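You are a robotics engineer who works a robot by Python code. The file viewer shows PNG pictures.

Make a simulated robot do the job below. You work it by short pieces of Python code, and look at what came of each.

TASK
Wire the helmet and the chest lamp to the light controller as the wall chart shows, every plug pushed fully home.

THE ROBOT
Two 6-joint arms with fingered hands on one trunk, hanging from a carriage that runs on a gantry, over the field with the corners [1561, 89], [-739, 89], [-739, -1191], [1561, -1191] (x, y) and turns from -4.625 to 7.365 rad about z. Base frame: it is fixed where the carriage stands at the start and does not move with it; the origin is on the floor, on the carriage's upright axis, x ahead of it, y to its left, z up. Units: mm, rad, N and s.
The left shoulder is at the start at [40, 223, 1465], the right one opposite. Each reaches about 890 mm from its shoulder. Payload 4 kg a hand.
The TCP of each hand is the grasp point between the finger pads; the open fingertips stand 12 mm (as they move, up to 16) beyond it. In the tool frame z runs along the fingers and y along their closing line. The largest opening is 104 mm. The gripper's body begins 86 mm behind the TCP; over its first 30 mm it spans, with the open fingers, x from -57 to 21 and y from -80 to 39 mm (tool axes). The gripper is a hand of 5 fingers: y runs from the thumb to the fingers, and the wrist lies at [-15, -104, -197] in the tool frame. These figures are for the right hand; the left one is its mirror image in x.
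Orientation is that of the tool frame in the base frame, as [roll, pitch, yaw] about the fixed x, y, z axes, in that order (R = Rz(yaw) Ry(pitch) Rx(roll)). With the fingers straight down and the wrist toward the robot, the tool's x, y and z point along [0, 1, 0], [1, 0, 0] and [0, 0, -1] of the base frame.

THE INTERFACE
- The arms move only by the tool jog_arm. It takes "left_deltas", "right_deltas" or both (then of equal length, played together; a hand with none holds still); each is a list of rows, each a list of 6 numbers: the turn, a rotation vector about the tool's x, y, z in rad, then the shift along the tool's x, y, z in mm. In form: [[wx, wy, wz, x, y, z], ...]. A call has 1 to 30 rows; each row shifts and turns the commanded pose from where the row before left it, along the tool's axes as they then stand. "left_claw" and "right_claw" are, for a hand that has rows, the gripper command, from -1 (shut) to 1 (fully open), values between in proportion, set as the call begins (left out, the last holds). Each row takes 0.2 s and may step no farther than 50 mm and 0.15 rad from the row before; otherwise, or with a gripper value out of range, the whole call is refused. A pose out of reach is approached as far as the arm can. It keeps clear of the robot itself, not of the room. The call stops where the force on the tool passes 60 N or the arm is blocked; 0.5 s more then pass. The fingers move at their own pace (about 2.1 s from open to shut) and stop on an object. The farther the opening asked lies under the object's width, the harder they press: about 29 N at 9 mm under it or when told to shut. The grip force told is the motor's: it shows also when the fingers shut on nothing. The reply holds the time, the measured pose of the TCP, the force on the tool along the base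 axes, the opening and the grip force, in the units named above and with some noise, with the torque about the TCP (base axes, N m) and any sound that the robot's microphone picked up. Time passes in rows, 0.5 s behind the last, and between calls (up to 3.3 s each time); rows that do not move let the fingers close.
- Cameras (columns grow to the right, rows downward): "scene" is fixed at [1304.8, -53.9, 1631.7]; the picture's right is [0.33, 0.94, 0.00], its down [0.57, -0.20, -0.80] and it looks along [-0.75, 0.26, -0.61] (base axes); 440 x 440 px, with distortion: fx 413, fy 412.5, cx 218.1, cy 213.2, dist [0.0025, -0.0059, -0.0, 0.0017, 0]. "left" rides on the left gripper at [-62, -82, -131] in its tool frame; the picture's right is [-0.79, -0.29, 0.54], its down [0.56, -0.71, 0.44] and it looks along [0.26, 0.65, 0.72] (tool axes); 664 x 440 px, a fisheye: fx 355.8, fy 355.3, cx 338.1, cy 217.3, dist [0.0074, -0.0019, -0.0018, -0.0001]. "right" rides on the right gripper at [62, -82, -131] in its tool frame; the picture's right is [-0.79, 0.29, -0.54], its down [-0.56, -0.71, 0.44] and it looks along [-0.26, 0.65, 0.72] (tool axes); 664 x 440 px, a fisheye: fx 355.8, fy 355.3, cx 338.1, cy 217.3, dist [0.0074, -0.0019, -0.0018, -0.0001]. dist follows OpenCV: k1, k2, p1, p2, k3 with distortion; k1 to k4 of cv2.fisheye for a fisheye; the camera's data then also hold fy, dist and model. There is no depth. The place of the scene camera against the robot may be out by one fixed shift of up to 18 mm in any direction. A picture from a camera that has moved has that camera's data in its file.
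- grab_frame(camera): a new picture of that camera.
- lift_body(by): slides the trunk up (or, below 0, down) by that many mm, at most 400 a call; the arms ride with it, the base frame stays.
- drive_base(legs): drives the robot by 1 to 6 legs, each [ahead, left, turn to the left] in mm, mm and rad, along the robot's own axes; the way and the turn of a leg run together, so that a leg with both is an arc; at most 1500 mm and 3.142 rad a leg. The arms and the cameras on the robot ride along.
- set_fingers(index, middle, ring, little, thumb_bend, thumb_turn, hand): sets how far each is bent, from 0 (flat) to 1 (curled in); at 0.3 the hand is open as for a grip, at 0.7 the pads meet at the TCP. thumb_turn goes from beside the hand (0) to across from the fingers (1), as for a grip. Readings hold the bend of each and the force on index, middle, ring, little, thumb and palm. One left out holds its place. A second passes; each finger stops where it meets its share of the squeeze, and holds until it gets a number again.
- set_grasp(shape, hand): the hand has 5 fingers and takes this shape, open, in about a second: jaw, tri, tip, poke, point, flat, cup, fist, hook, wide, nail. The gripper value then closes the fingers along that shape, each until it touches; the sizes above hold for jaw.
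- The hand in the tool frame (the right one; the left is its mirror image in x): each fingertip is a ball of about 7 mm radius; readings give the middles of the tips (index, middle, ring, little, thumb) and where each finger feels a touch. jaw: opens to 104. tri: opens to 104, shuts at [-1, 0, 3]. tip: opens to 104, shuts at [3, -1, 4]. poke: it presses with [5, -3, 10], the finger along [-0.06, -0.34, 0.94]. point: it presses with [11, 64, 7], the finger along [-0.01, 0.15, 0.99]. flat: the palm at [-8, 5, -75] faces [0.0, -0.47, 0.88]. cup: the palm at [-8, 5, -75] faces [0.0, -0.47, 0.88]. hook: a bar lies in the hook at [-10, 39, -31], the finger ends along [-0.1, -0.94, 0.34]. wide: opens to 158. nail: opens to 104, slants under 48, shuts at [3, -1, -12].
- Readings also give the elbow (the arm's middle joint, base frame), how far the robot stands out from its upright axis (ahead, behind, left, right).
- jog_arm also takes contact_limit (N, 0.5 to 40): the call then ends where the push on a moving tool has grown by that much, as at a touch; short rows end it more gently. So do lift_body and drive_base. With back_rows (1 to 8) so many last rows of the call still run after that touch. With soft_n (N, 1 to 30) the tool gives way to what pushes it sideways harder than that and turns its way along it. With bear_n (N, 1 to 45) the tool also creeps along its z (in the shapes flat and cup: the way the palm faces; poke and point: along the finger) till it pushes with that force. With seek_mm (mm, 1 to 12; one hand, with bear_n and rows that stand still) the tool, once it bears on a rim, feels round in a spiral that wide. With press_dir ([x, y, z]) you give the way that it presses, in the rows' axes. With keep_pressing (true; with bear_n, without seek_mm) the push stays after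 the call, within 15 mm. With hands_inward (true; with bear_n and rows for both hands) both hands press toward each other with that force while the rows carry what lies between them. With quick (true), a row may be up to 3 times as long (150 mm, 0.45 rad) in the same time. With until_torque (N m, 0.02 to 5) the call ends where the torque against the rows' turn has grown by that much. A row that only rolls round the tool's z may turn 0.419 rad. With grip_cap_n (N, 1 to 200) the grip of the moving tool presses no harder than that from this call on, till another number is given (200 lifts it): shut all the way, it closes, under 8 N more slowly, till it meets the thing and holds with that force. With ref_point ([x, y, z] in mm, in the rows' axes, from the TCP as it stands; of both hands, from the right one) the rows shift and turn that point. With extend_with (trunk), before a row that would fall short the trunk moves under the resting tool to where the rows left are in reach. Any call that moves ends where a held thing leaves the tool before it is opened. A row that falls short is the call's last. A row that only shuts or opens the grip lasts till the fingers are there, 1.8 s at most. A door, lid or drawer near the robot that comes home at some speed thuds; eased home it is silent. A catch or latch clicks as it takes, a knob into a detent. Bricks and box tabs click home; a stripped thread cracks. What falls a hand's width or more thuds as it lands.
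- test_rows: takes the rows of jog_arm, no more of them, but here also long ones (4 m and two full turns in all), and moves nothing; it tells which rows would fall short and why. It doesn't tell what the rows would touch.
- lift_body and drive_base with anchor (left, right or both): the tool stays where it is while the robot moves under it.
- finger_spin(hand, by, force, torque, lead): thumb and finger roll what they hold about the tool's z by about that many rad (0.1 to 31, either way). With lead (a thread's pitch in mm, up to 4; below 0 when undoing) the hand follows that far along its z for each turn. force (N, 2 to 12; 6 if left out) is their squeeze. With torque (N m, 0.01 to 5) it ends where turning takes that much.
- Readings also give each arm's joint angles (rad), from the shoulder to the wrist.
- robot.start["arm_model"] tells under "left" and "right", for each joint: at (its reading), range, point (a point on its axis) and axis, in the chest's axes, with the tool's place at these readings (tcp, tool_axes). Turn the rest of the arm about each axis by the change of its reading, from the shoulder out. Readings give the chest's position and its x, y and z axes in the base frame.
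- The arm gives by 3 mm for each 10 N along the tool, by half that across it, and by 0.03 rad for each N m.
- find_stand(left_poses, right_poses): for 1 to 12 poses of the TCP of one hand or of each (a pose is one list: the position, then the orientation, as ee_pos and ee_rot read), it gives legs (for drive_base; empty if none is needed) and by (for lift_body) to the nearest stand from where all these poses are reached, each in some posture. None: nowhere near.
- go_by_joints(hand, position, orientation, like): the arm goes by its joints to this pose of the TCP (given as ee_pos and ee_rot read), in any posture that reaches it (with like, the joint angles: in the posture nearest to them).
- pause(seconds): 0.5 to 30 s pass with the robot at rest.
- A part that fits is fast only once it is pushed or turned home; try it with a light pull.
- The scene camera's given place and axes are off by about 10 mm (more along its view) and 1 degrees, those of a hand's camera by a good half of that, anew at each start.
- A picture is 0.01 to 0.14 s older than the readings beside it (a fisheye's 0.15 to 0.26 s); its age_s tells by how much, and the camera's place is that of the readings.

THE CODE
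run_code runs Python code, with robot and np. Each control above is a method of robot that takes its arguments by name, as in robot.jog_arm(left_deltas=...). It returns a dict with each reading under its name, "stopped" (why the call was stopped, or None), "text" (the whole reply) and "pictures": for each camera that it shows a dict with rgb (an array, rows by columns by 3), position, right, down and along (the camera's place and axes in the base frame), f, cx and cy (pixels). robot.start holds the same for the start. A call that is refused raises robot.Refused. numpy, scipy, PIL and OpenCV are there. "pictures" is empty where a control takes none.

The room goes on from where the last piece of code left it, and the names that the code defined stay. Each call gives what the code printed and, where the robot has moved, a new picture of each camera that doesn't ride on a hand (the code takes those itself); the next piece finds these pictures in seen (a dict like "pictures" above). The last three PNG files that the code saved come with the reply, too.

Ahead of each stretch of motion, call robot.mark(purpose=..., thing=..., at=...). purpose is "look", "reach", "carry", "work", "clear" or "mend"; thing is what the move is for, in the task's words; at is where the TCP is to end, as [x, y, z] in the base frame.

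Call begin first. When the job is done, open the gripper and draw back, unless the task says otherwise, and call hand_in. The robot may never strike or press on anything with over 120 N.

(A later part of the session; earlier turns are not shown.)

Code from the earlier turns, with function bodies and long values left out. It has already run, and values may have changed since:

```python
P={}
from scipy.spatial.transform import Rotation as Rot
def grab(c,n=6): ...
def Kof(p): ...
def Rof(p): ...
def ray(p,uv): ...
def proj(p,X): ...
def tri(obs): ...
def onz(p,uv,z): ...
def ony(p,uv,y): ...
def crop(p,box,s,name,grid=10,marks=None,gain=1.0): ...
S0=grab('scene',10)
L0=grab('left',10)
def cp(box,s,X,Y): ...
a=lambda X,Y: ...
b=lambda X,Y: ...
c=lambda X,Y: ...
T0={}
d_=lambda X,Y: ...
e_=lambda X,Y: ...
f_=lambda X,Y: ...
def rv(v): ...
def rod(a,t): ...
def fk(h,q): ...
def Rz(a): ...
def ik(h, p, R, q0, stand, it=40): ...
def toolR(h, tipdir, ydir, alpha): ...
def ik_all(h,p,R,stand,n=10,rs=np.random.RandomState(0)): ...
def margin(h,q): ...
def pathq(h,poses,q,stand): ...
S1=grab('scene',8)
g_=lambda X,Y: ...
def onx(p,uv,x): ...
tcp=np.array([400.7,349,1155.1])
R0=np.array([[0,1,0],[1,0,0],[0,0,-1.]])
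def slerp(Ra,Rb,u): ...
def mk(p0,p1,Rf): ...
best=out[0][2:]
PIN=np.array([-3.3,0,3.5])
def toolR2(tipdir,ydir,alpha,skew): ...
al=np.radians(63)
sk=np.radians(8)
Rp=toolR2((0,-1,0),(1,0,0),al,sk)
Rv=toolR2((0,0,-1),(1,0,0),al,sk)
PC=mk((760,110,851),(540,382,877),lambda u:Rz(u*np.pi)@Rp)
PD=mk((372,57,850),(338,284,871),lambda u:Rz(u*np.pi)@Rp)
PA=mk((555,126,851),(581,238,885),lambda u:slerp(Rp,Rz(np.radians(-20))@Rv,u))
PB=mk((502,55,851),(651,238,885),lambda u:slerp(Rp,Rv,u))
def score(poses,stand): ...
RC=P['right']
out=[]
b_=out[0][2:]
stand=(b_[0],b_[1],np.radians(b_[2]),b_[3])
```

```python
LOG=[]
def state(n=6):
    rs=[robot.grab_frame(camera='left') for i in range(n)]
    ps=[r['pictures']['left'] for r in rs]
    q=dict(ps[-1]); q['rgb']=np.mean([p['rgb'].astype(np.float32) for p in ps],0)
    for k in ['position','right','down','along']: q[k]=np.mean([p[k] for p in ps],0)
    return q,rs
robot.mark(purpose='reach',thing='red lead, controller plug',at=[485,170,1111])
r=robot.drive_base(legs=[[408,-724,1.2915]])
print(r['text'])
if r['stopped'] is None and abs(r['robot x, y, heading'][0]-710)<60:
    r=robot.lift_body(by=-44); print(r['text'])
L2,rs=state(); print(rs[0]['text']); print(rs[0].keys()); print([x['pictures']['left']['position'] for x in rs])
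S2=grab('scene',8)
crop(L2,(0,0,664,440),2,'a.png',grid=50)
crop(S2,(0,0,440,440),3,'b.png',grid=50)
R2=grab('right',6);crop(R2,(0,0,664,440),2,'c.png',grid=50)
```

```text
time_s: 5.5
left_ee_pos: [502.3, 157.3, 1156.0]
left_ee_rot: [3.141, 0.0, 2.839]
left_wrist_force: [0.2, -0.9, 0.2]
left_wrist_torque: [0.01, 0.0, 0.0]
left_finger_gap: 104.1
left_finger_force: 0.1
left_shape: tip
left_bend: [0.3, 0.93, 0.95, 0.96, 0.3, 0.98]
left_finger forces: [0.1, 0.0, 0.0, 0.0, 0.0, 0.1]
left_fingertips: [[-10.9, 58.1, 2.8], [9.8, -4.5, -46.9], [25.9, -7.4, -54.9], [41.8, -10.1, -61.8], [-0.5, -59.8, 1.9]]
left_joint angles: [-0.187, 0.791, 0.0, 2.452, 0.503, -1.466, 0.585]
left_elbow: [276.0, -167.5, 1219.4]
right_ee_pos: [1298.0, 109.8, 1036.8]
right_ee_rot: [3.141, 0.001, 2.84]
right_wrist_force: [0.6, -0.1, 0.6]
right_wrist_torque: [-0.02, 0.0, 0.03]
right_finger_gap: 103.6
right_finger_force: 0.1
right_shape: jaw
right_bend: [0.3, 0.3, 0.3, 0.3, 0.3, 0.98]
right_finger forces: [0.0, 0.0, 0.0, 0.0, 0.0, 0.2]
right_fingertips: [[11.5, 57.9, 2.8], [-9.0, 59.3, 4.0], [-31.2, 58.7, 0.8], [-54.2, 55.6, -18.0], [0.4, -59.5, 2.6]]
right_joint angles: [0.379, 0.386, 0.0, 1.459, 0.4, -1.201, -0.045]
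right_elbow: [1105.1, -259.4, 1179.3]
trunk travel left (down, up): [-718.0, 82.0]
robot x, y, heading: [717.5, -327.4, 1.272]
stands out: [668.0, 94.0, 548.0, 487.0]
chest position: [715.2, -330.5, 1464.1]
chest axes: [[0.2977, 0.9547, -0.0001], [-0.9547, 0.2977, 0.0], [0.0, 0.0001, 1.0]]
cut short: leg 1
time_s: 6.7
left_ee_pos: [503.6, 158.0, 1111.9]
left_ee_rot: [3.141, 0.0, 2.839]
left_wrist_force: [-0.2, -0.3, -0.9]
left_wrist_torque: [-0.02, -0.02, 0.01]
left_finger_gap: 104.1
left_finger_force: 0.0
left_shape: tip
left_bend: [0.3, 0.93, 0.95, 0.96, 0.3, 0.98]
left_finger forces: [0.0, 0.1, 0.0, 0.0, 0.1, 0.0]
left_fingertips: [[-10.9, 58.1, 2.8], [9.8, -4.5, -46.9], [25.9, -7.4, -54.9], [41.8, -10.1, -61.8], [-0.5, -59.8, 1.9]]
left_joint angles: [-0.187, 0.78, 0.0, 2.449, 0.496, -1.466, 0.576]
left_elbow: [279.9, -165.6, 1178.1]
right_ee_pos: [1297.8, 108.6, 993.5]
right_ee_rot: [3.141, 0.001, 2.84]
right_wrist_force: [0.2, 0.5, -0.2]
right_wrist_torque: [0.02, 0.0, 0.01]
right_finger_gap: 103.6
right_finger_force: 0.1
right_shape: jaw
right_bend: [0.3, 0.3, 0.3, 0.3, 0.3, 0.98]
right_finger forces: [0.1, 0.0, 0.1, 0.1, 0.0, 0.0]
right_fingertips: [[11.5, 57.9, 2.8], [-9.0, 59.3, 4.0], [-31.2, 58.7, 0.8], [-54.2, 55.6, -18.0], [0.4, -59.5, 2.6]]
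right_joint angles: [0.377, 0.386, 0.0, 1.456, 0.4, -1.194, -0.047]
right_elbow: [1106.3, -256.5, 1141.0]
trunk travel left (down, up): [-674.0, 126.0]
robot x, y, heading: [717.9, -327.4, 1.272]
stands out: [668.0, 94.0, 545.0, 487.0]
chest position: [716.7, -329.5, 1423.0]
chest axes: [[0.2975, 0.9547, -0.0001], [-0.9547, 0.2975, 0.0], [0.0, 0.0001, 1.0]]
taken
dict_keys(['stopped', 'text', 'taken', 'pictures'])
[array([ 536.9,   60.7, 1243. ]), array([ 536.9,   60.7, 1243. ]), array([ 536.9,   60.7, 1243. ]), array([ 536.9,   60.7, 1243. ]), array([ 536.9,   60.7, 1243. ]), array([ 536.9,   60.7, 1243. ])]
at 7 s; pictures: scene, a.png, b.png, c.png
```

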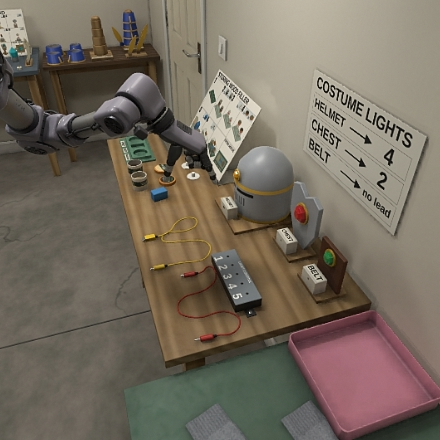

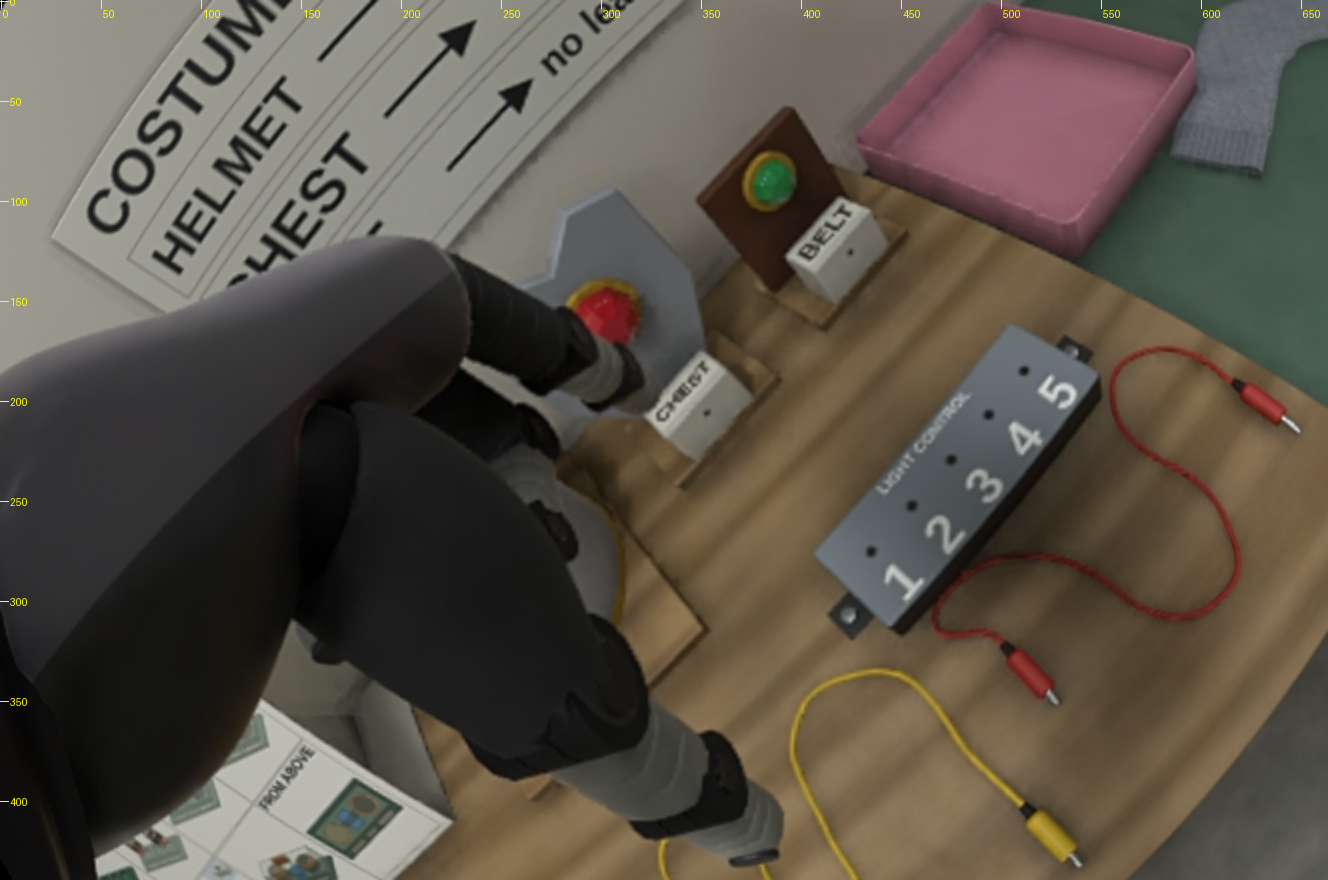

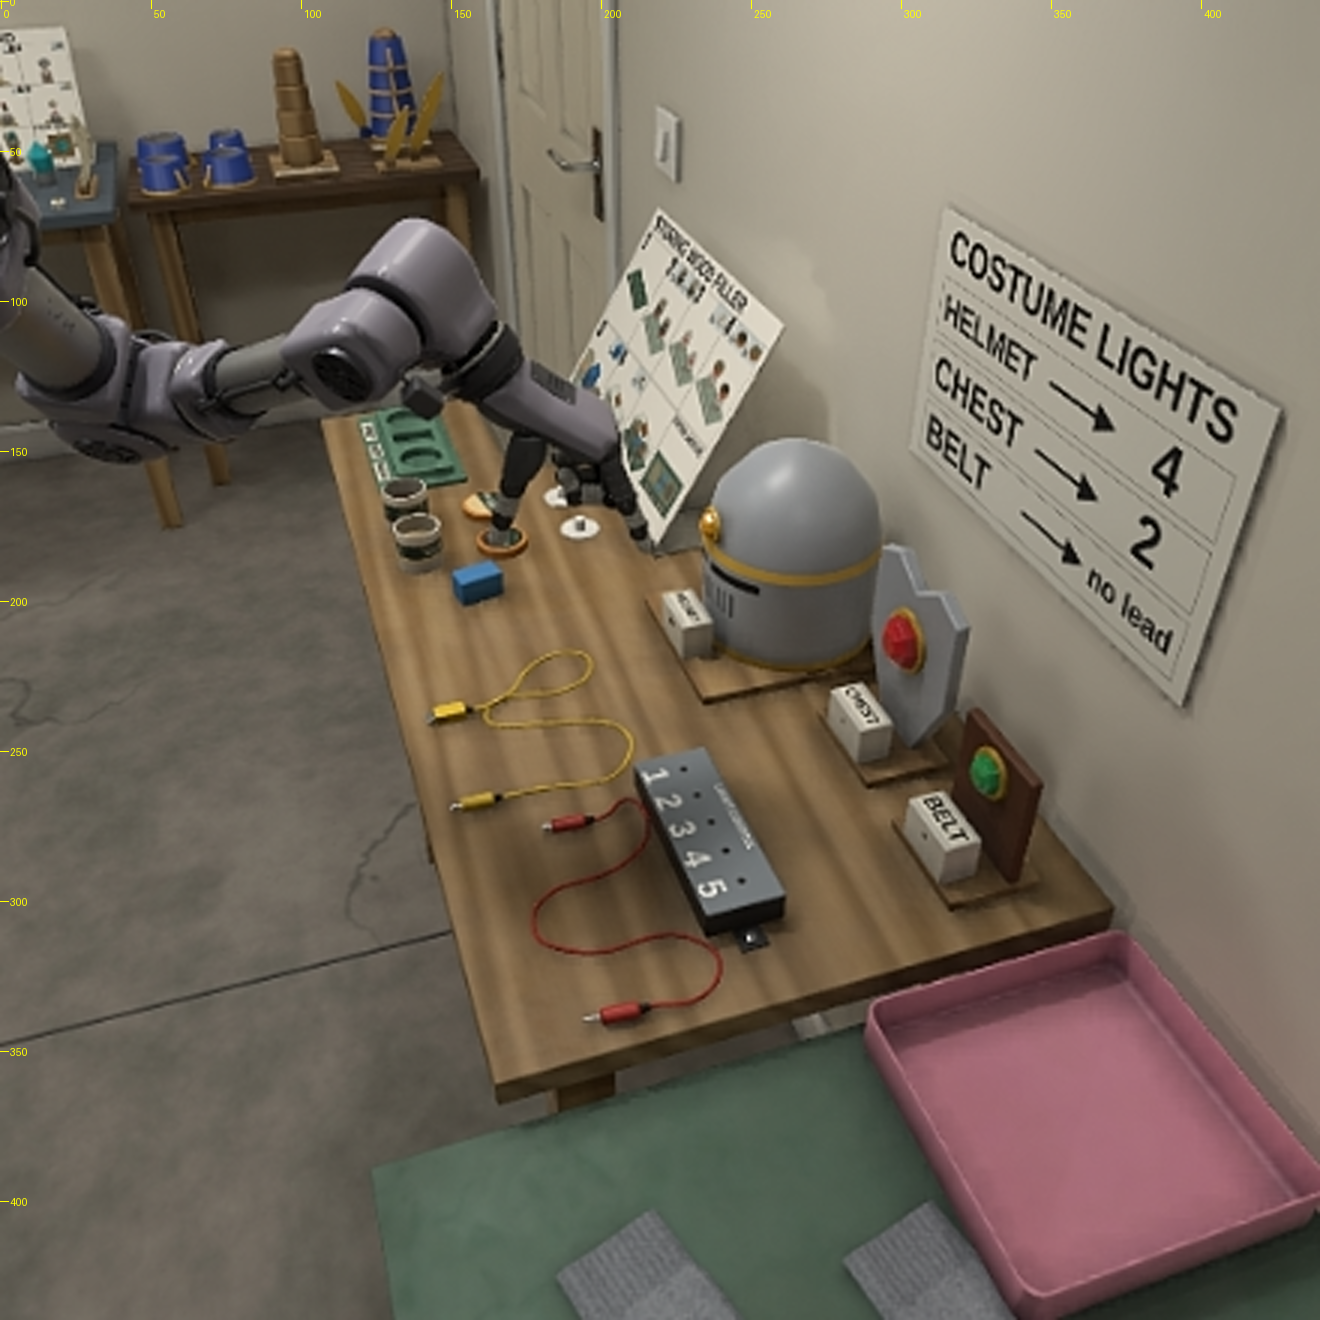

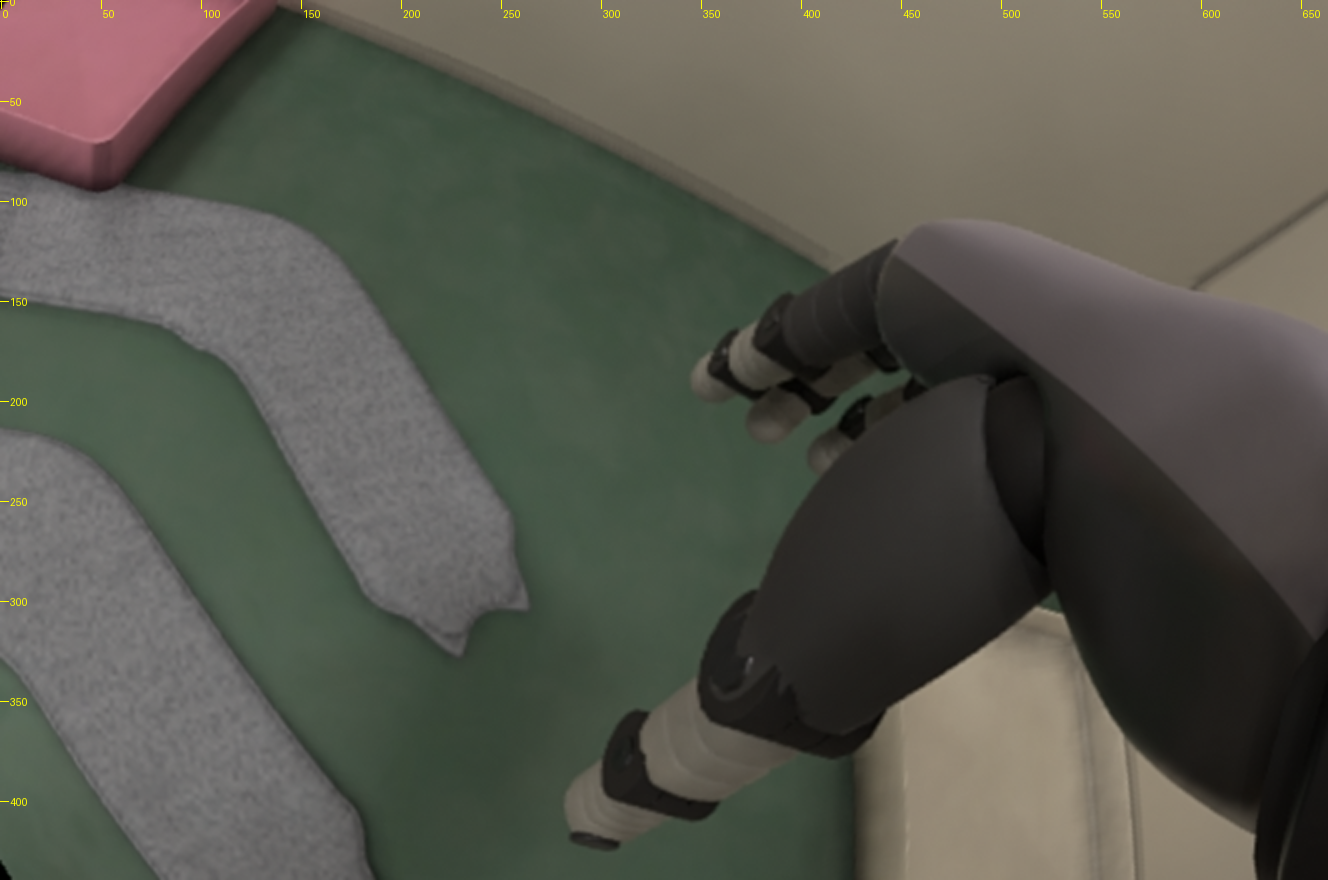

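```python
crop(L2,(395,150,665,440),5,'a.png',gain=1.3)
crop(L2,(315,90,460,250),8,'b.png',gain=1.3)
crop(S2,(130,110,230,195),12,'c.png',gain=1.8)
```

```text
at 7 s; pictures: a.png, b.png, c.png
```

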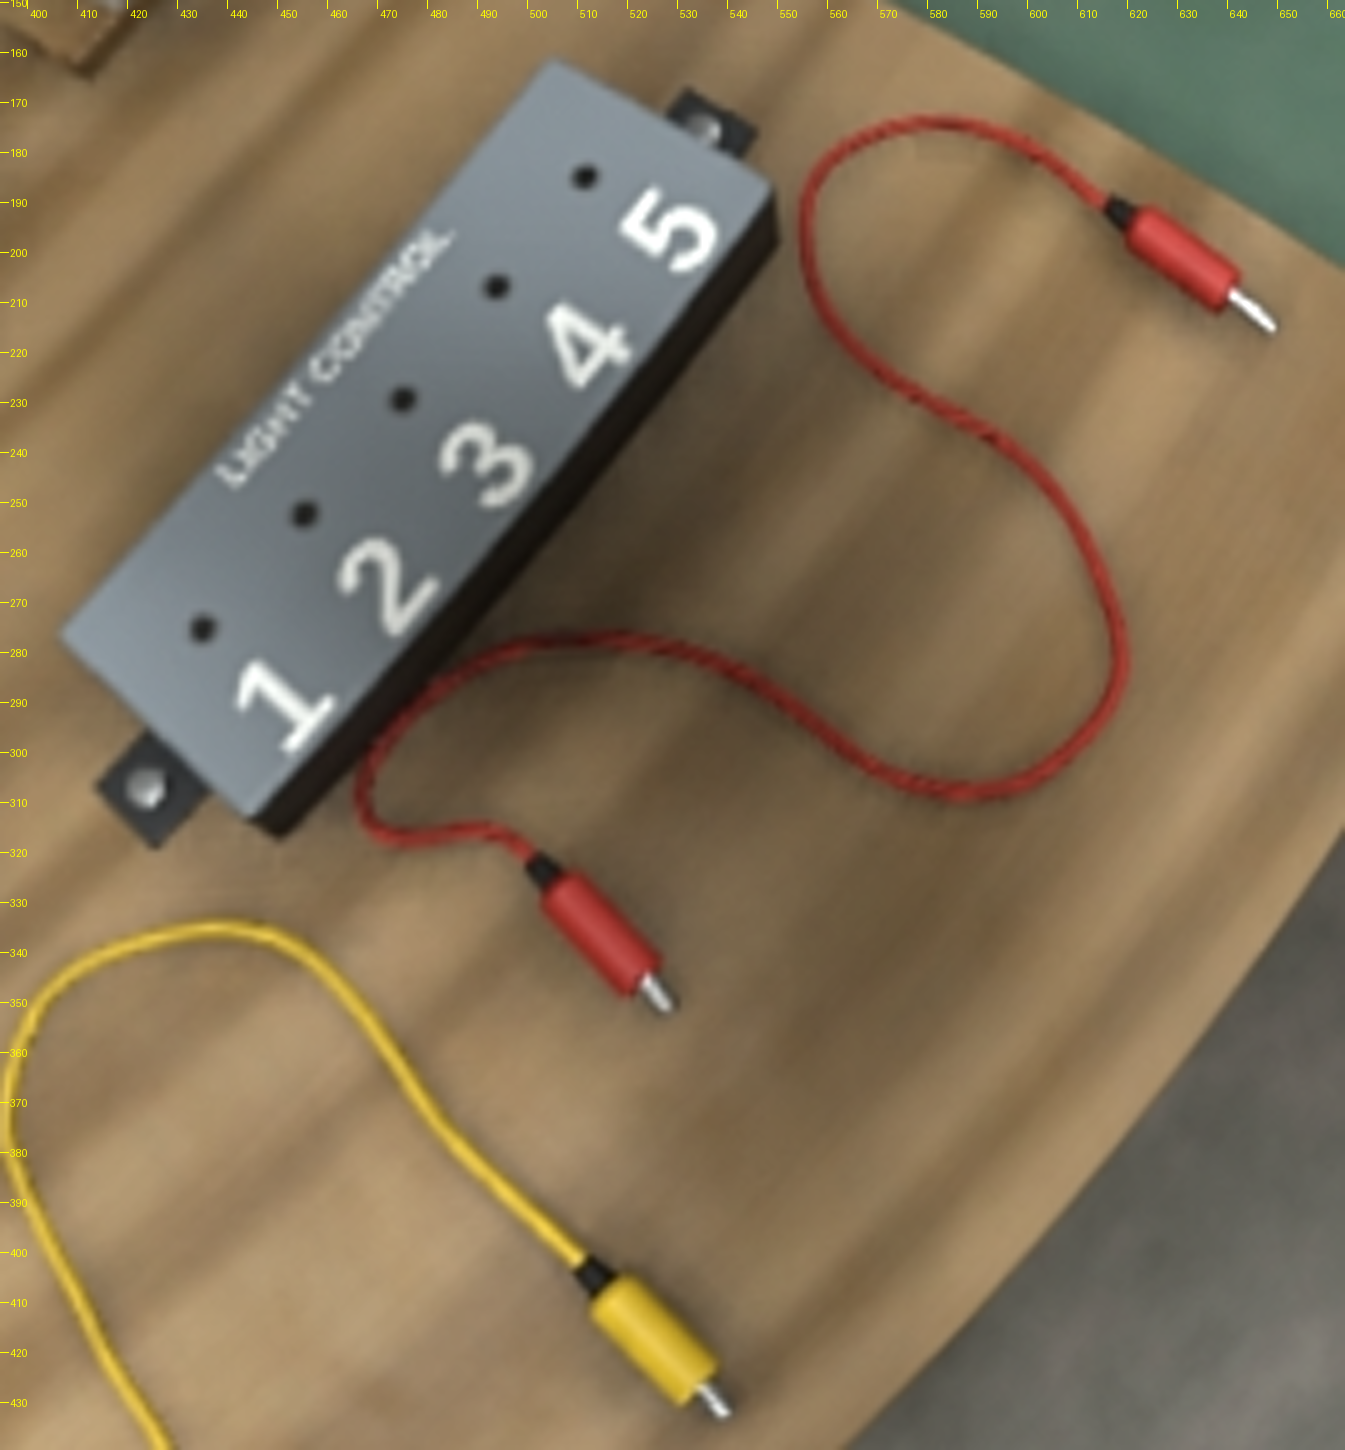

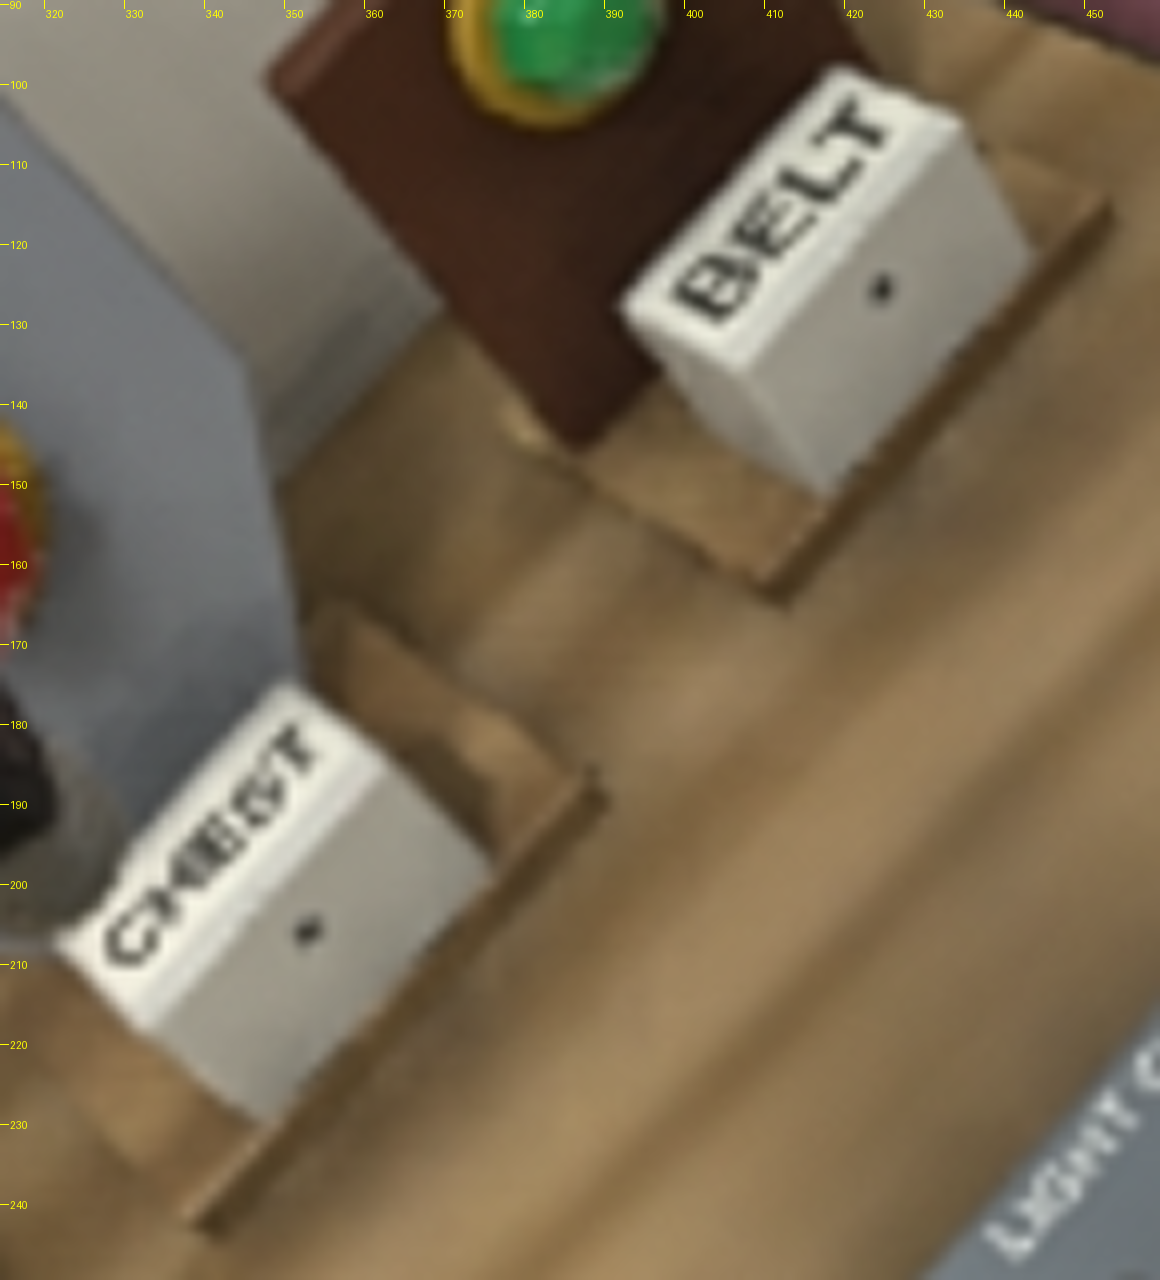

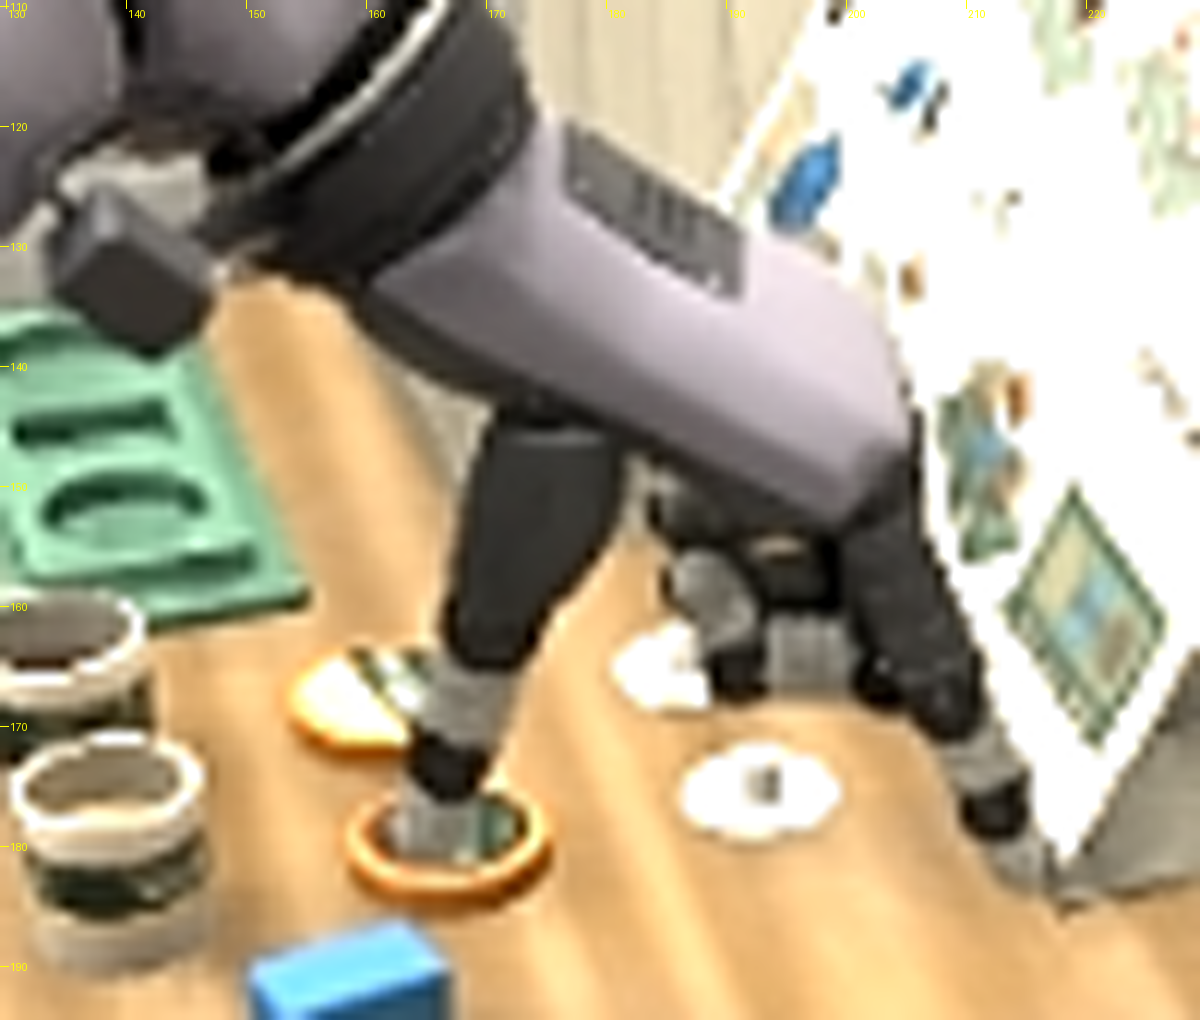

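```python
from scipy.optimize import least_squares
def blob(p,uv,rad=4,dark=True):
    g=p['rgb'].mean(2); u,v=uv
    for it in range(4):
        R_=int(np.ceil(rad*1.5))+1
        xs=np.arange(int(round(u))-R_,int(round(u))+R_+1);ys=np.arange(int(round(v))-R_,int(round(v))+R_+1)
        X,Y=np.meshgrid(xs,ys);G=g[Y,X];d=np.hypot(X-u,Y-v)
        ring=(d>rad)&(d<=rad*1.5+.5)
        A=np.c_[np.ones(ring.sum()),X[ring]-u,Y[ring]-v];co=np.linalg.lstsq(A,G[ring],rcond=None)[0]
        w=(co[0]+co[1]*(X-u)+co[2]*(Y-v)-G)*(1 if dark else -1); w=w*(d<=rad); w=np.maximum(w-0.15*w.max(),0)
        u,v=(w*X).sum()/w.sum(),(w*Y).sum()/w.sum()
    return (u,v)
V={'S':S0,'L0':L0,'L2':L2};OBS={k:{} for k in V}
def ob(v,k,uv,s=0.6): OBS[v][k]=(np.array(uv,float),s)
for k,uv in dict(s1=a(783,451),s2=a(819,520),s3=a(857,592),s4=a(896,668),s5=a(937,748),chS=b(607,522),beS=b(826,829)).items(): ob('S',k,blob(S0,uv,2.5),.2)
for k,uv in dict(cA=a(651,436),cB=a(837,392),cC=a(1056,785),cD=a(845,841),chFL=b(575,437),chFR=b(652,552),chBL=b(660,418),chBR=b(743,533),chFLb=b(566,520),chFRb=b(646,637),beFL=b(785,730),beFR=b(877,872),beBL=b(876,708),heFL=b(127,183),heFR=b(184,278),heBL=b(205,170),heBR=b(263,263),
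  r1tip=a(405,605),r1boot=a(532,586),r2tip=a(514,1117),r2boot=a(681,1087),y1tip=a(160,552),y1boot=a(288,527),y2boot=a(212,292),scrR=a(962,901),heS=b(151,257)).items(): ob('S',k,uv,.6)
for k,uv,dk in (('s1',c(485,990),1),('s2',c(402,879),0),('s3',c(325,777),0),('s5',c(182,600),1)): ob('L0',k,blob(L0,uv,3.5,dk),.25)
for k,uv in dict(cA=c(694,972),cB=c(438,1152),cC=c(56,612),cD=c(260,464),r1tip=c(944,682),r1boot=c(798,773),r2tip=c(510,208),r2boot=c(384,283),y1tip=c(1294,658),y1boot=c(1168,757),scrL=c(614,1148),
  chFL=d_(585,1035),chFR=d_(450,726),chBL=d_(410,1142),chBR=d_(282,826),chFLb=d_(682,1092),chFRb=d_(548,798),chS=d_(549,898),beFL=d_(272,338),beFR=d_(174,120),beBL=d_(128,436),heFL=e_(848,862),heFR=e_(630,450),heBL=e_(618,992),heBR=e_(412,576)).items(): ob('L0',k,uv,.7)
h_=lambda X,Y: cp((395,150),5,X,Y); i_=lambda X,Y: cp((315,90),8,X,Y)
for k,uv in dict(s1=h_(203,629),s2=h_(304,514),s3=h_(403,399),s4=h_(497,287),s5=h_(585,177),chS=i_(308,931),beS=i_(881,290)).items(): ob('L2',k,blob(L2,uv,4),.2)
for k,uv in dict(cA=h_(247,820),cB=h_(58,634),cC=h_(552,55),cD=h_(774,186),scrL=h_(146,788),r1tip=h_(671,1008),r1boot=h_(543,871),r2tip=h_(1277,330),r2boot=h_(1119,213),y1tip=h_(727,1416),y1boot=h_(594,1276),
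  chFL=i_(146,1030),chFR=i_(390,762),chBL=i_(52,942),chBR=i_(287,676),chFLb=i_(268,1130),chFRb=i_(500,870),beFL=i_(740,374),beFR=i_(964,122),beBL=i_(618,308)).items(): ob('L2',k,uv,.7)
PTS=dict(T0)
def adj(p,mount,own=None):
    q=dict(p);R=Rof(p);pos=np.array(p['position'])+R@mount[3:];R=R@rv(mount[:3])
    if own is not None:
        c0=pos+R@np.array([0,30,160.]) # turn about a point near the TCP
        Q=rv(own[:3]); pos=c0+Q@(pos-c0)+own[3:]; R=Q@R
    q['position']=pos;q['right'],q['down'],q['along']=R.T; return q
CAL=dict(L=np.zeros(6),S=np.zeros(6));OWN={}
def ba(verbose=True,extra=None):
    cnt={}
    for v in OBS:
        for k in OBS[v]: cnt[k]=cnt.get(k,0)+1
    ks=[k for k in cnt if cnt[k]>=2]; vs=[v for v in OBS if v!='S']
    for k in ks:
        if k not in PTS: PTS[k]=tri([(V[v],OBS[v][k][0]) for v in OBS if k in OBS[v]])[0]
    x0=np.r_[CAL['L'],CAL['S'],np.concatenate([OWN.get(v,np.zeros(6)) for v in vs]),np.concatenate([PTS[k] for k in ks])]
    def f(x,pr=False):
        ml,ms=x[:6],x[6:12];own={v:x[12+6*i:18+6*i] for i,v in enumerate(vs)};X=dict(zip(ks,x[12+6*len(vs):].reshape(-1,3)))
        res=[ml[:3]/0.008,ml[3:]/3.5,ms[:3]/0.015,ms[3:]/12]
        for v in OBS:
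            p=adj(V[v],ms) if v=='S' else adj(V[v],ml,own[v])
            if v!='S': res+= [own[v][:3]/0.002,own[v][3:]/0.7]
            kk=[k for k in OBS[v] if k in X]
            if not kk: continue
            e=proj(p,[X[k] for k in kk])-np.array([OBS[v][k][0] for k in kk]);s=np.array([OBS[v][k][1] for k in kk])
            res.append((e/s[:,None]).ravel())
            if pr: print(v,'rms',np.sqrt((e**2).mean()).round(2),{k:np.round(ee,1).tolist() for k,ee,ss in zip(kk,e,s) if np.linalg.norm(ee)>2.5*ss})
        hs=[X['s%d'%i] for i in range(1,6)]
        res.append(np.concatenate([(hs[i-1]+hs[i+1]-2*hs[i])/0.05 for i in (1,2,3)]))
        res.append(np.array([X[k][2]-hs[2][2] for k in('s1','s5','cA','cB','cC','cD')])/np.array([.05,.05,.5,.5,.5,.5]))
        res.append(np.array([X[k][2]-X['chFL'][2] for k in('chFR','chBL','chBR','heFL','heFR','heBL','heBR','beFL','beFR','beBL')])/1.0)
        return np.concatenate(res)
    sc=np.ones(len(x0)); sc[:12+6*len(vs)]=np.tile([.003]*3+[1]*3,2+len(vs))
    s=least_squares(f,x0,x_scale=sc,loss='soft_l1',f_scale=2.,max_nfev=30);x=s.x
    CAL['L'],CAL['S']=x[:6],x[6:12]
    for i,v in enumerate(vs): OWN[v]=x[12+6*i:18+6*i]
    for k,X in zip(ks,x[12+6*len(vs):].reshape(-1,3)): PTS[k]=X
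    if verbose:
        f(x,True); C=np.sqrt(np.diag(np.linalg.inv(s.jac.T@s.jac)))
        print('L',CAL['L'][:3]*1000,CAL['L'][3:],'+-',C[:3]*1000,C[3:6]);print('S',CAL['S'][:3]*1000,CAL['S'][3:])
        for v in vs: print(v,OWN[v][:3]*1000,OWN[v][3:])
        return dict(zip(ks,C[12+6*len(vs):].reshape(-1,3)))
def view(v): return adj(V[v],CAL['S']) if v=='S' else adj(V[v],CAL['L'],OWN.get(v))
sd=ba()
for k in sd: print(k,PTS[k],sd[k])
Rn=Rot.from_euler('xyz',r['left_ee_rot']).as_matrix();pn=np.array(r['left_ee_pos']);Sv=adj(S2,CAL['S'])
for k,uv,xt in (('index',(1030,880),-11),('midPIP',(880,708),11),('midDIP',(735,702),10),('thumb',(440,865),0),('cam',(150,355),-62),('cam2',(50,270),-62),('cam3',(105,185),-62),('cam4',(215,285),-62)):
    o,d=ray(Sv,cp((130,110),12,*uv));o=Rn.T@(o-pn);d=Rn.T@d;print(k,o+d*(xt-o[0])/d[0])
```

```text
S rms 0.22 {}
L0 rms 0.26 {}
L2 rms 0.21 {}
L [-0.37  2.16  6.21] [ 0.94  0.45 -0.34] +- [4.1  4.31 5.4 ] [2.64 2.64 2.94]
S [ 3.36 -5.8   2.29] [ 9.98 -3.5  -4.24]
L0 [-0.35  0.93 -0.04] [-0.02 -0.01 -0.41]
L2 [ 0.91  0.27 -0.27] [ 0.01 -0.01  0.39]
s1 [541.15 240.93 872.05] [1.21 1.33 5.43]
s2 [576.23 240.72 872.05] [1.15 1.3  5.43]
s3 [611.31 240.5  872.04] [1.2  1.31 5.43]
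s4 [646.38 240.28 872.04] [1.34 1.37 5.43]
s5 [681.46 240.07 872.04] [1.54 1.46 5.43]
chS [537.59 400.81 881.64] [1.37 1.5  5.57]
beS [692.79 400.39 881.17] [1.71 1.64 5.53]
cA [516.53 201.77 871.75] [1.52 1.69 5.45]
cB [516.96 269.19 871.79] [1.41 1.41 5.45]
cC [705.26 268.15 871.9 ] [1.83 1.58 5.46]
cD [704.63 200.33 871.91] [1.92 1.83 5.45]
chFL [506.24 401.35 894.21] [1.58 1.58 5.45]
chFR [568.56 400.42 894.09] [1.47 1.55 5.48]
chBL [505.72 434.57 894.27] [1.68 1.81 5.5 ]
chBR [569.71 434.53 894.1 ] [1.58 1.77 5.5 ]
chFLb [505.91 400.8  855.32] [1.61 1.7  5.91]
chFRb [569.3  400.91 854.24] [1.49 1.65 5.89]
beFL [660.92 400.17 894.27] [1.71 1.66 5.48]
beFR [723.96 399.23 894.3 ] [2.1  1.84 5.48]
beBL [661.15 433.77 894.46] [1.82 1.86 5.5 ]
heFL [304.97 302.52 894.32] [2.88 2.1  5.52]
heFR [368.48 302.63 893.97] [2.34 1.81 5.51]
heBL [304.86 335.61 894.09] [2.89 2.11 5.53]
heBR [368.79 335.53 893.87] [2.35 1.81 5.52]
r1tip [547.9  106.12 849.66] [1.79 2.38 5.74]
r1boot [551.72 148.5  849.14] [1.61 2.05 5.74]
r2tip [751.65  84.1  849.37] [2.63 2.79 5.72]
r2boot [755.99 131.24 849.08] [2.49 2.44 5.72]
y1tip [496.45  35.3  849.22] [2.25 3.03 5.73]
y1boot [497.68  78.04 849.16] [2.05 2.66 5.72]
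scrL [504.1  235.72 847.07] [1.55 1.61 5.85]
index [-11.    59.92   4.71]
midPIP [ 11.    31.19 -21.94]
midDIP [ 10.     2.87 -24.55]
thumb [  0.   -56.56   5.48]
cam [ -62.    -89.66 -138.15]
cam2 [ -62.   -104.57 -154.26]
cam3 [ -62.    -93.48 -169.48]
cam4 [ -62.    -77.23 -150.94]
at 7 s; pictures: none, as the robot has not moved
```

```python
ST=r
def pose(r=None):
    r=r or ST; return np.array(r['left_ee_pos'],float),Rot.from_euler('xyz',r['left_ee_rot']).as_matrix()
def rows_of(poses,start=None):
    p,R=start or pose();rows=[]
    for p2,R2 in poses:
        rows.append(np.r_[Rot.from_matrix(R.T@R2).as_rotvec(),R.T@(p2-p)].tolist());p,R=p2,R2
    return rows
def timed(fn,vmax=40,wmax=0.12,ease=True,nmin=2):
    us=np.linspace(0,1,201);ps=[fn(u) for u in us]
    ds=np.array([max(np.linalg.norm(b[0]-a[0])/vmax,Rot.from_matrix(a[1].T@b[1]).magnitude()/wmax) for a,b in zip(ps[:-1],ps[1:])])+1e-9
    s=np.r_[0,np.cumsum(ds)];L=s[-1]
    n=max(nmin,int(np.ceil(L+(1.4 if ease else 0))))
    w=np.ones(n)
    if ease and n>=4: w[0]=w[-1]=.45;w[1]=w[-2]=.85
    cs=np.cumsum(w)/w.sum()*L
    return [fn(np.interp(x,s,us)) for x in cs]
def bez(pts,u):
    pts=[np.array(p,float) for p in pts]
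    while len(pts)>1: pts=[a*(1-u)+b*u for a,b in zip(pts[:-1],pts[1:])]
    return pts[0]
def brief(r):
    print({k:r[k] for k in r if k in('time_s','stopped','left_ee_pos','left_ee_rot','left_wrist_force','left_wrist_torque','left_finger_gap','left_finger_force','left_finger forces','left_joint angles','chest position')}, 'tips',r['left_fingertips'][0],r['left_fingertips'][4])
    known=set(robot.start.keys())
    ex=[l for l in r['text'].split('\n') if l.split(':')[0] not in known]
    if ex: print('EXTRA',ex)
def jog(rows,**kw):
    global ST
    r=robot.jog_arm(left_deltas=rows,**kw); ST=r; LOG.append(r); brief(r); return r
def line(p1,R1,**kw):
    p0,R0=pose(); return timed(lambda u:(p0*(1-u)+np.array(p1)*u,slerp(R0,R1,u)),**kw)
def snap(name,n=6):
    V[name]=state(n)[0]; V[name]['pose']=pose(); V[name]['tips']=np.array(ST['left_fingertips']); OBS.setdefault(name,{}); return V[name]
def claw(g): return g/52-1
t1=PTS['r1tip']-PTS['r1boot'];t1[2]=0;t1/=np.linalg.norm(t1)
def side(t): return np.cross([0,0,1.],t)
Rg=toolR2(t1,side(t1),np.radians(67),np.radians(3)); print(t1,side(t1))
pinch=PTS['r1tip']-t1*21.5
pg=pinch-Rg@PIN; print(pg)
pw=pg+np.array([0,-12,60]); p0,R0=pose()
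path=timed(lambda u:(bez([p0,pw+np.array([0,-10,90]),pw],u),slerp(R0,Rg,u)))
rows=rows_of(path);print(len(rows))
print(robot.test_rows(left_deltas=rows)['text'])
```

```text
[-0.09 -1.    0.  ] [ 1.   -0.09  0.  ]
[550.05 131.93 851.59]
13
every row is in reach
left fingertips at the last pose, as now bent (base frame): [[607.0, 106.0, 911.0], [547.0, 147.0, 950.0], [544.0, 165.0, 952.0], [543.0, 182.0, 951.0], [489.0, 121.0, 910.0]]
at 7 s; pictures: scene
```

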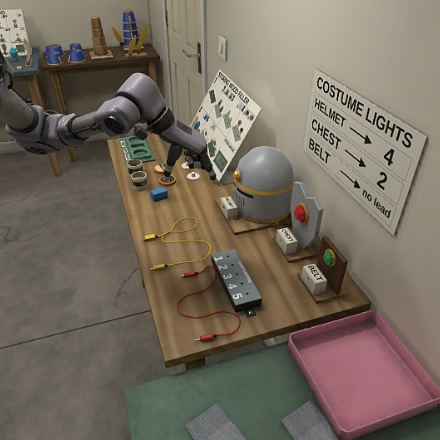

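```python
print(pw+Rg@np.array(ST['left_fingertips'][0]))
V['L2']['pose']=pose()
robot.mark(purpose='reach',thing='red lead, controller plug',at=pg.round().tolist())
fn=lambda u:(bez([p0,pw+np.array([0,-10,90]),pw],u),slerp(R0,Rg,u))
jog(rows_of(timed(lambda u:fn(0.55*u))),left_claw=claw(32))
snap('L3')
jog(rows_of(timed(lambda u:fn(0.55+0.45*u))))
snap('L4')
print(pw,pose()[0],Rot.from_matrix(pose()[1].T@Rg).as_rotvec())
crop(V['L3'],(0,0,664,440),2,'a.png',grid=50,marks=proj(view('L3'),list(PTS.values())))
crop(V['L4'],(0,0,664,440),2,'b.png',grid=50,marks=proj(view('L4'),list(PTS.values())))
```

```text
[607.66 106.4  912.08]
{'stopped': None, 'time_s': 8.8, 'left_ee_pos': [541.4, 121.5, 995.8], 'left_ee_rot': [-3.062, 0.222, 2.133], 'left_wrist_force': [-0.1, -0.4, -0.5], 'left_wrist_torque': [0.01, -0.02, -0.01], 'left_finger_gap': 32.7, 'left_finger_force': 0.0, 'left_finger forces': [0.1, 0.1, 0.1, 0.1, 0.0, 0.0], 'left_joint angles': [-0.138, 0.656, 0.0, 2.112, 1.065, -1.393, -0.284], 'chest position': [716.7, -329.4, 1422.9]} tips [-6.2, 21.2, 3.6] [-0.5, -22.8, 3.5]
EXTRA ["left joints allow a turn about the tool's z of: [1.047, -2.269]"]
{'stopped': None, 'time_s': 10.7, 'left_ee_pos': [548.2, 120.3, 910.8], 'left_ee_rot': [-3.117, 0.397, 1.542], 'left_wrist_force': [-0.9, 0.1, 0.3], 'left_wrist_torque': [0.02, -0.01, -0.04], 'left_finger_gap': 32.7, 'left_finger_force': 0.0, 'left_finger forces': [0.0, 0.0, 0.1, 0.0, 0.0, 0.1], 'left_joint angles': [0.176, 0.386, 0.0, 1.532, 1.112, -1.833, -1.031], 'chest position': [716.6, -329.6, 1422.9]} tips [-8.8, 21.1, 3.7] [0.1, -23.8, 2.9]
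EXTRA ["left joints allow a turn about the tool's z of: [0.175, -2.967]"]
[550.05 119.93 911.59] [548.2 120.3 910.8] [-0. -0.  0.]
at 11 s; pictures: scene, a.png, b.png
```

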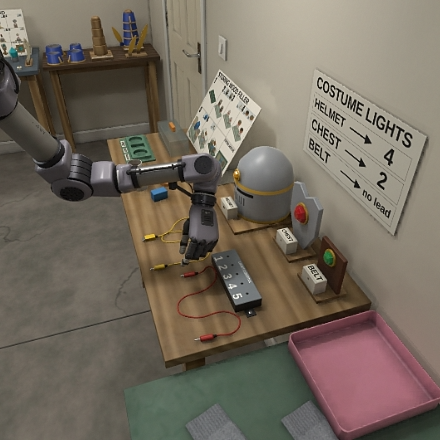

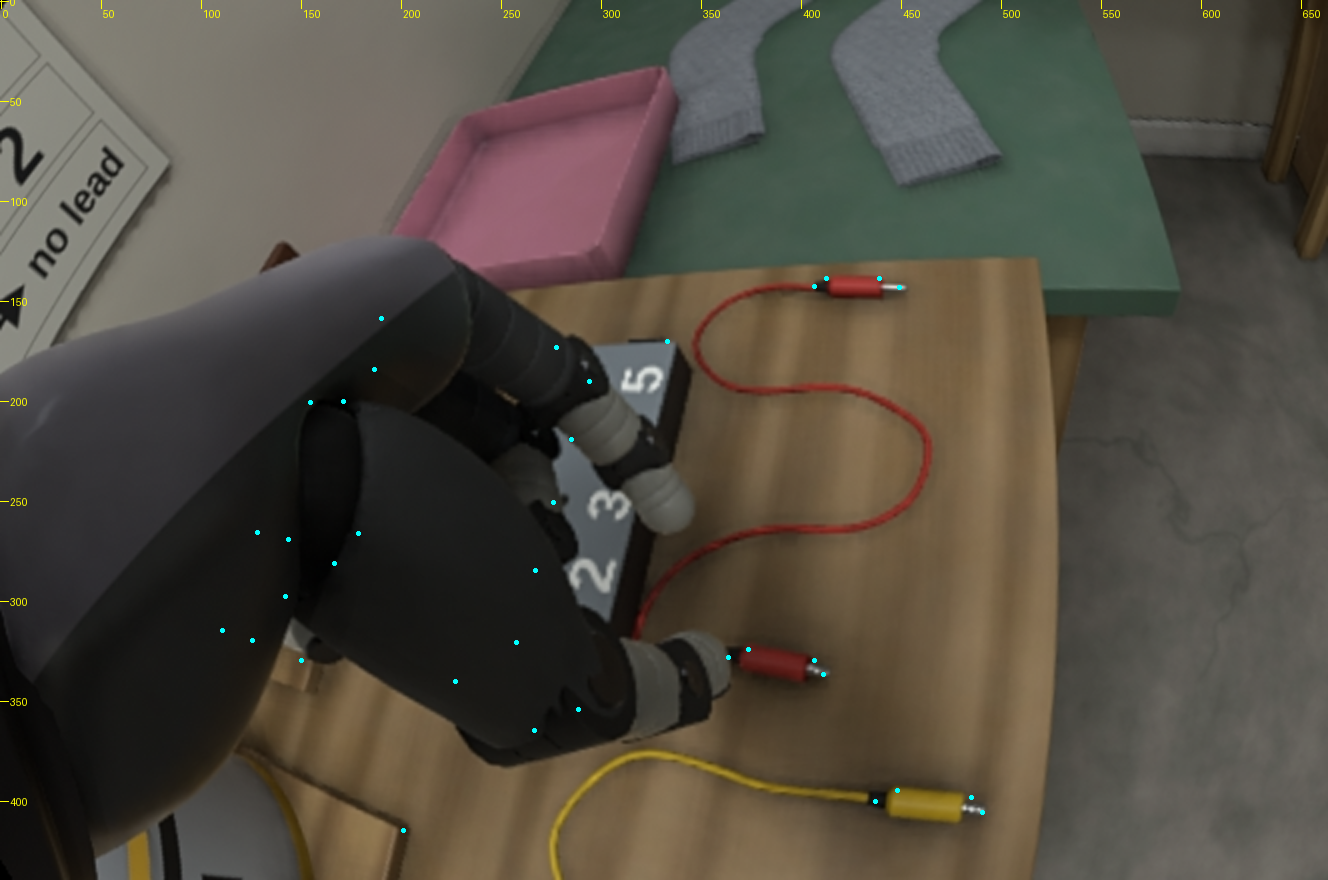

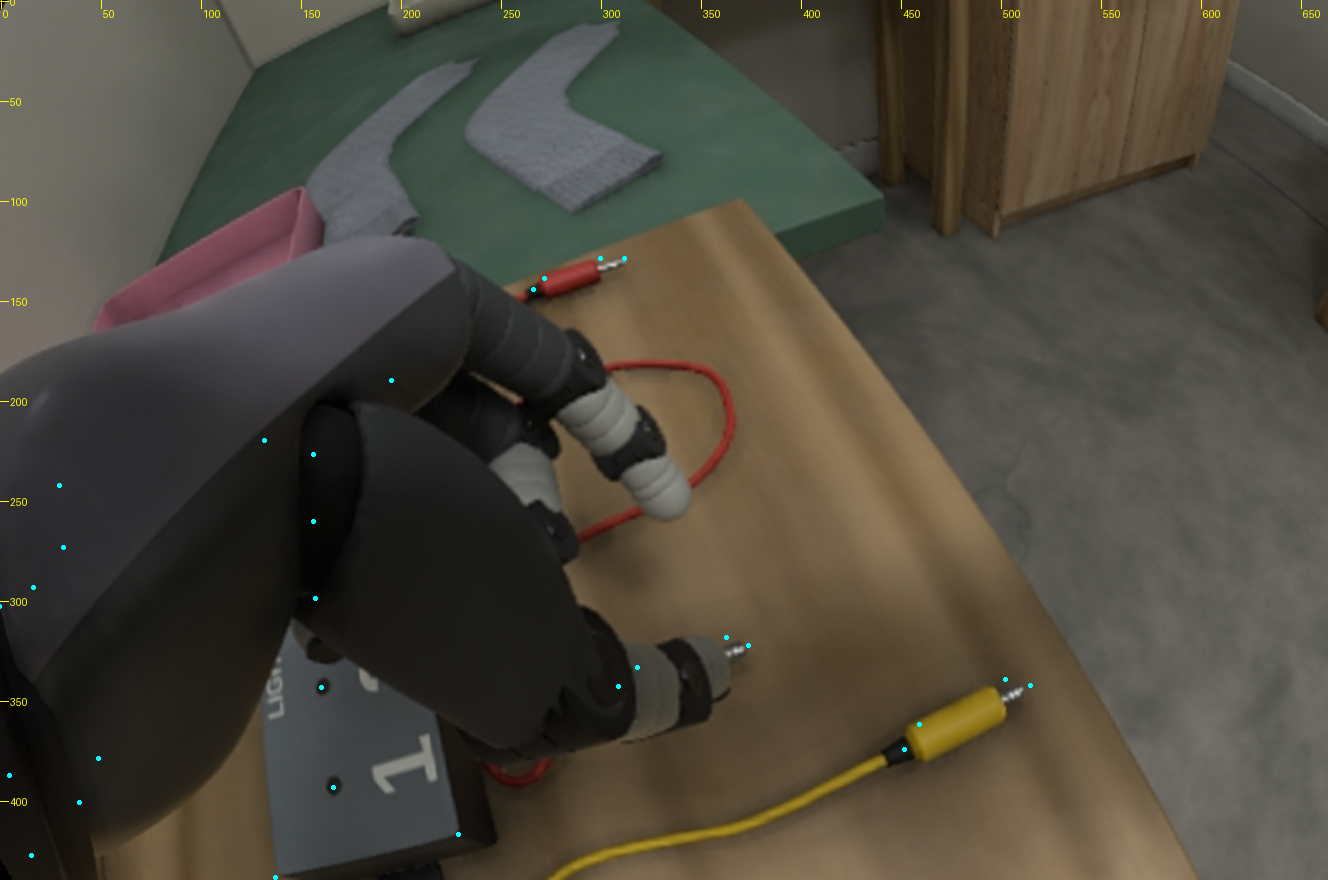

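```python
crop(V['L3'],(350,305,510,425),8,'a.png',gain=1.4)
crop(V['L4'],(120,310,280,440),8,'b.png',gain=1.6)
S4=grab('scene',10)
crop(S4,(165,205,240,285),15,'c.png',gain=1.8,grid=5)
```

```text
at 11 s; pictures: a.png, b.png, c.png
```

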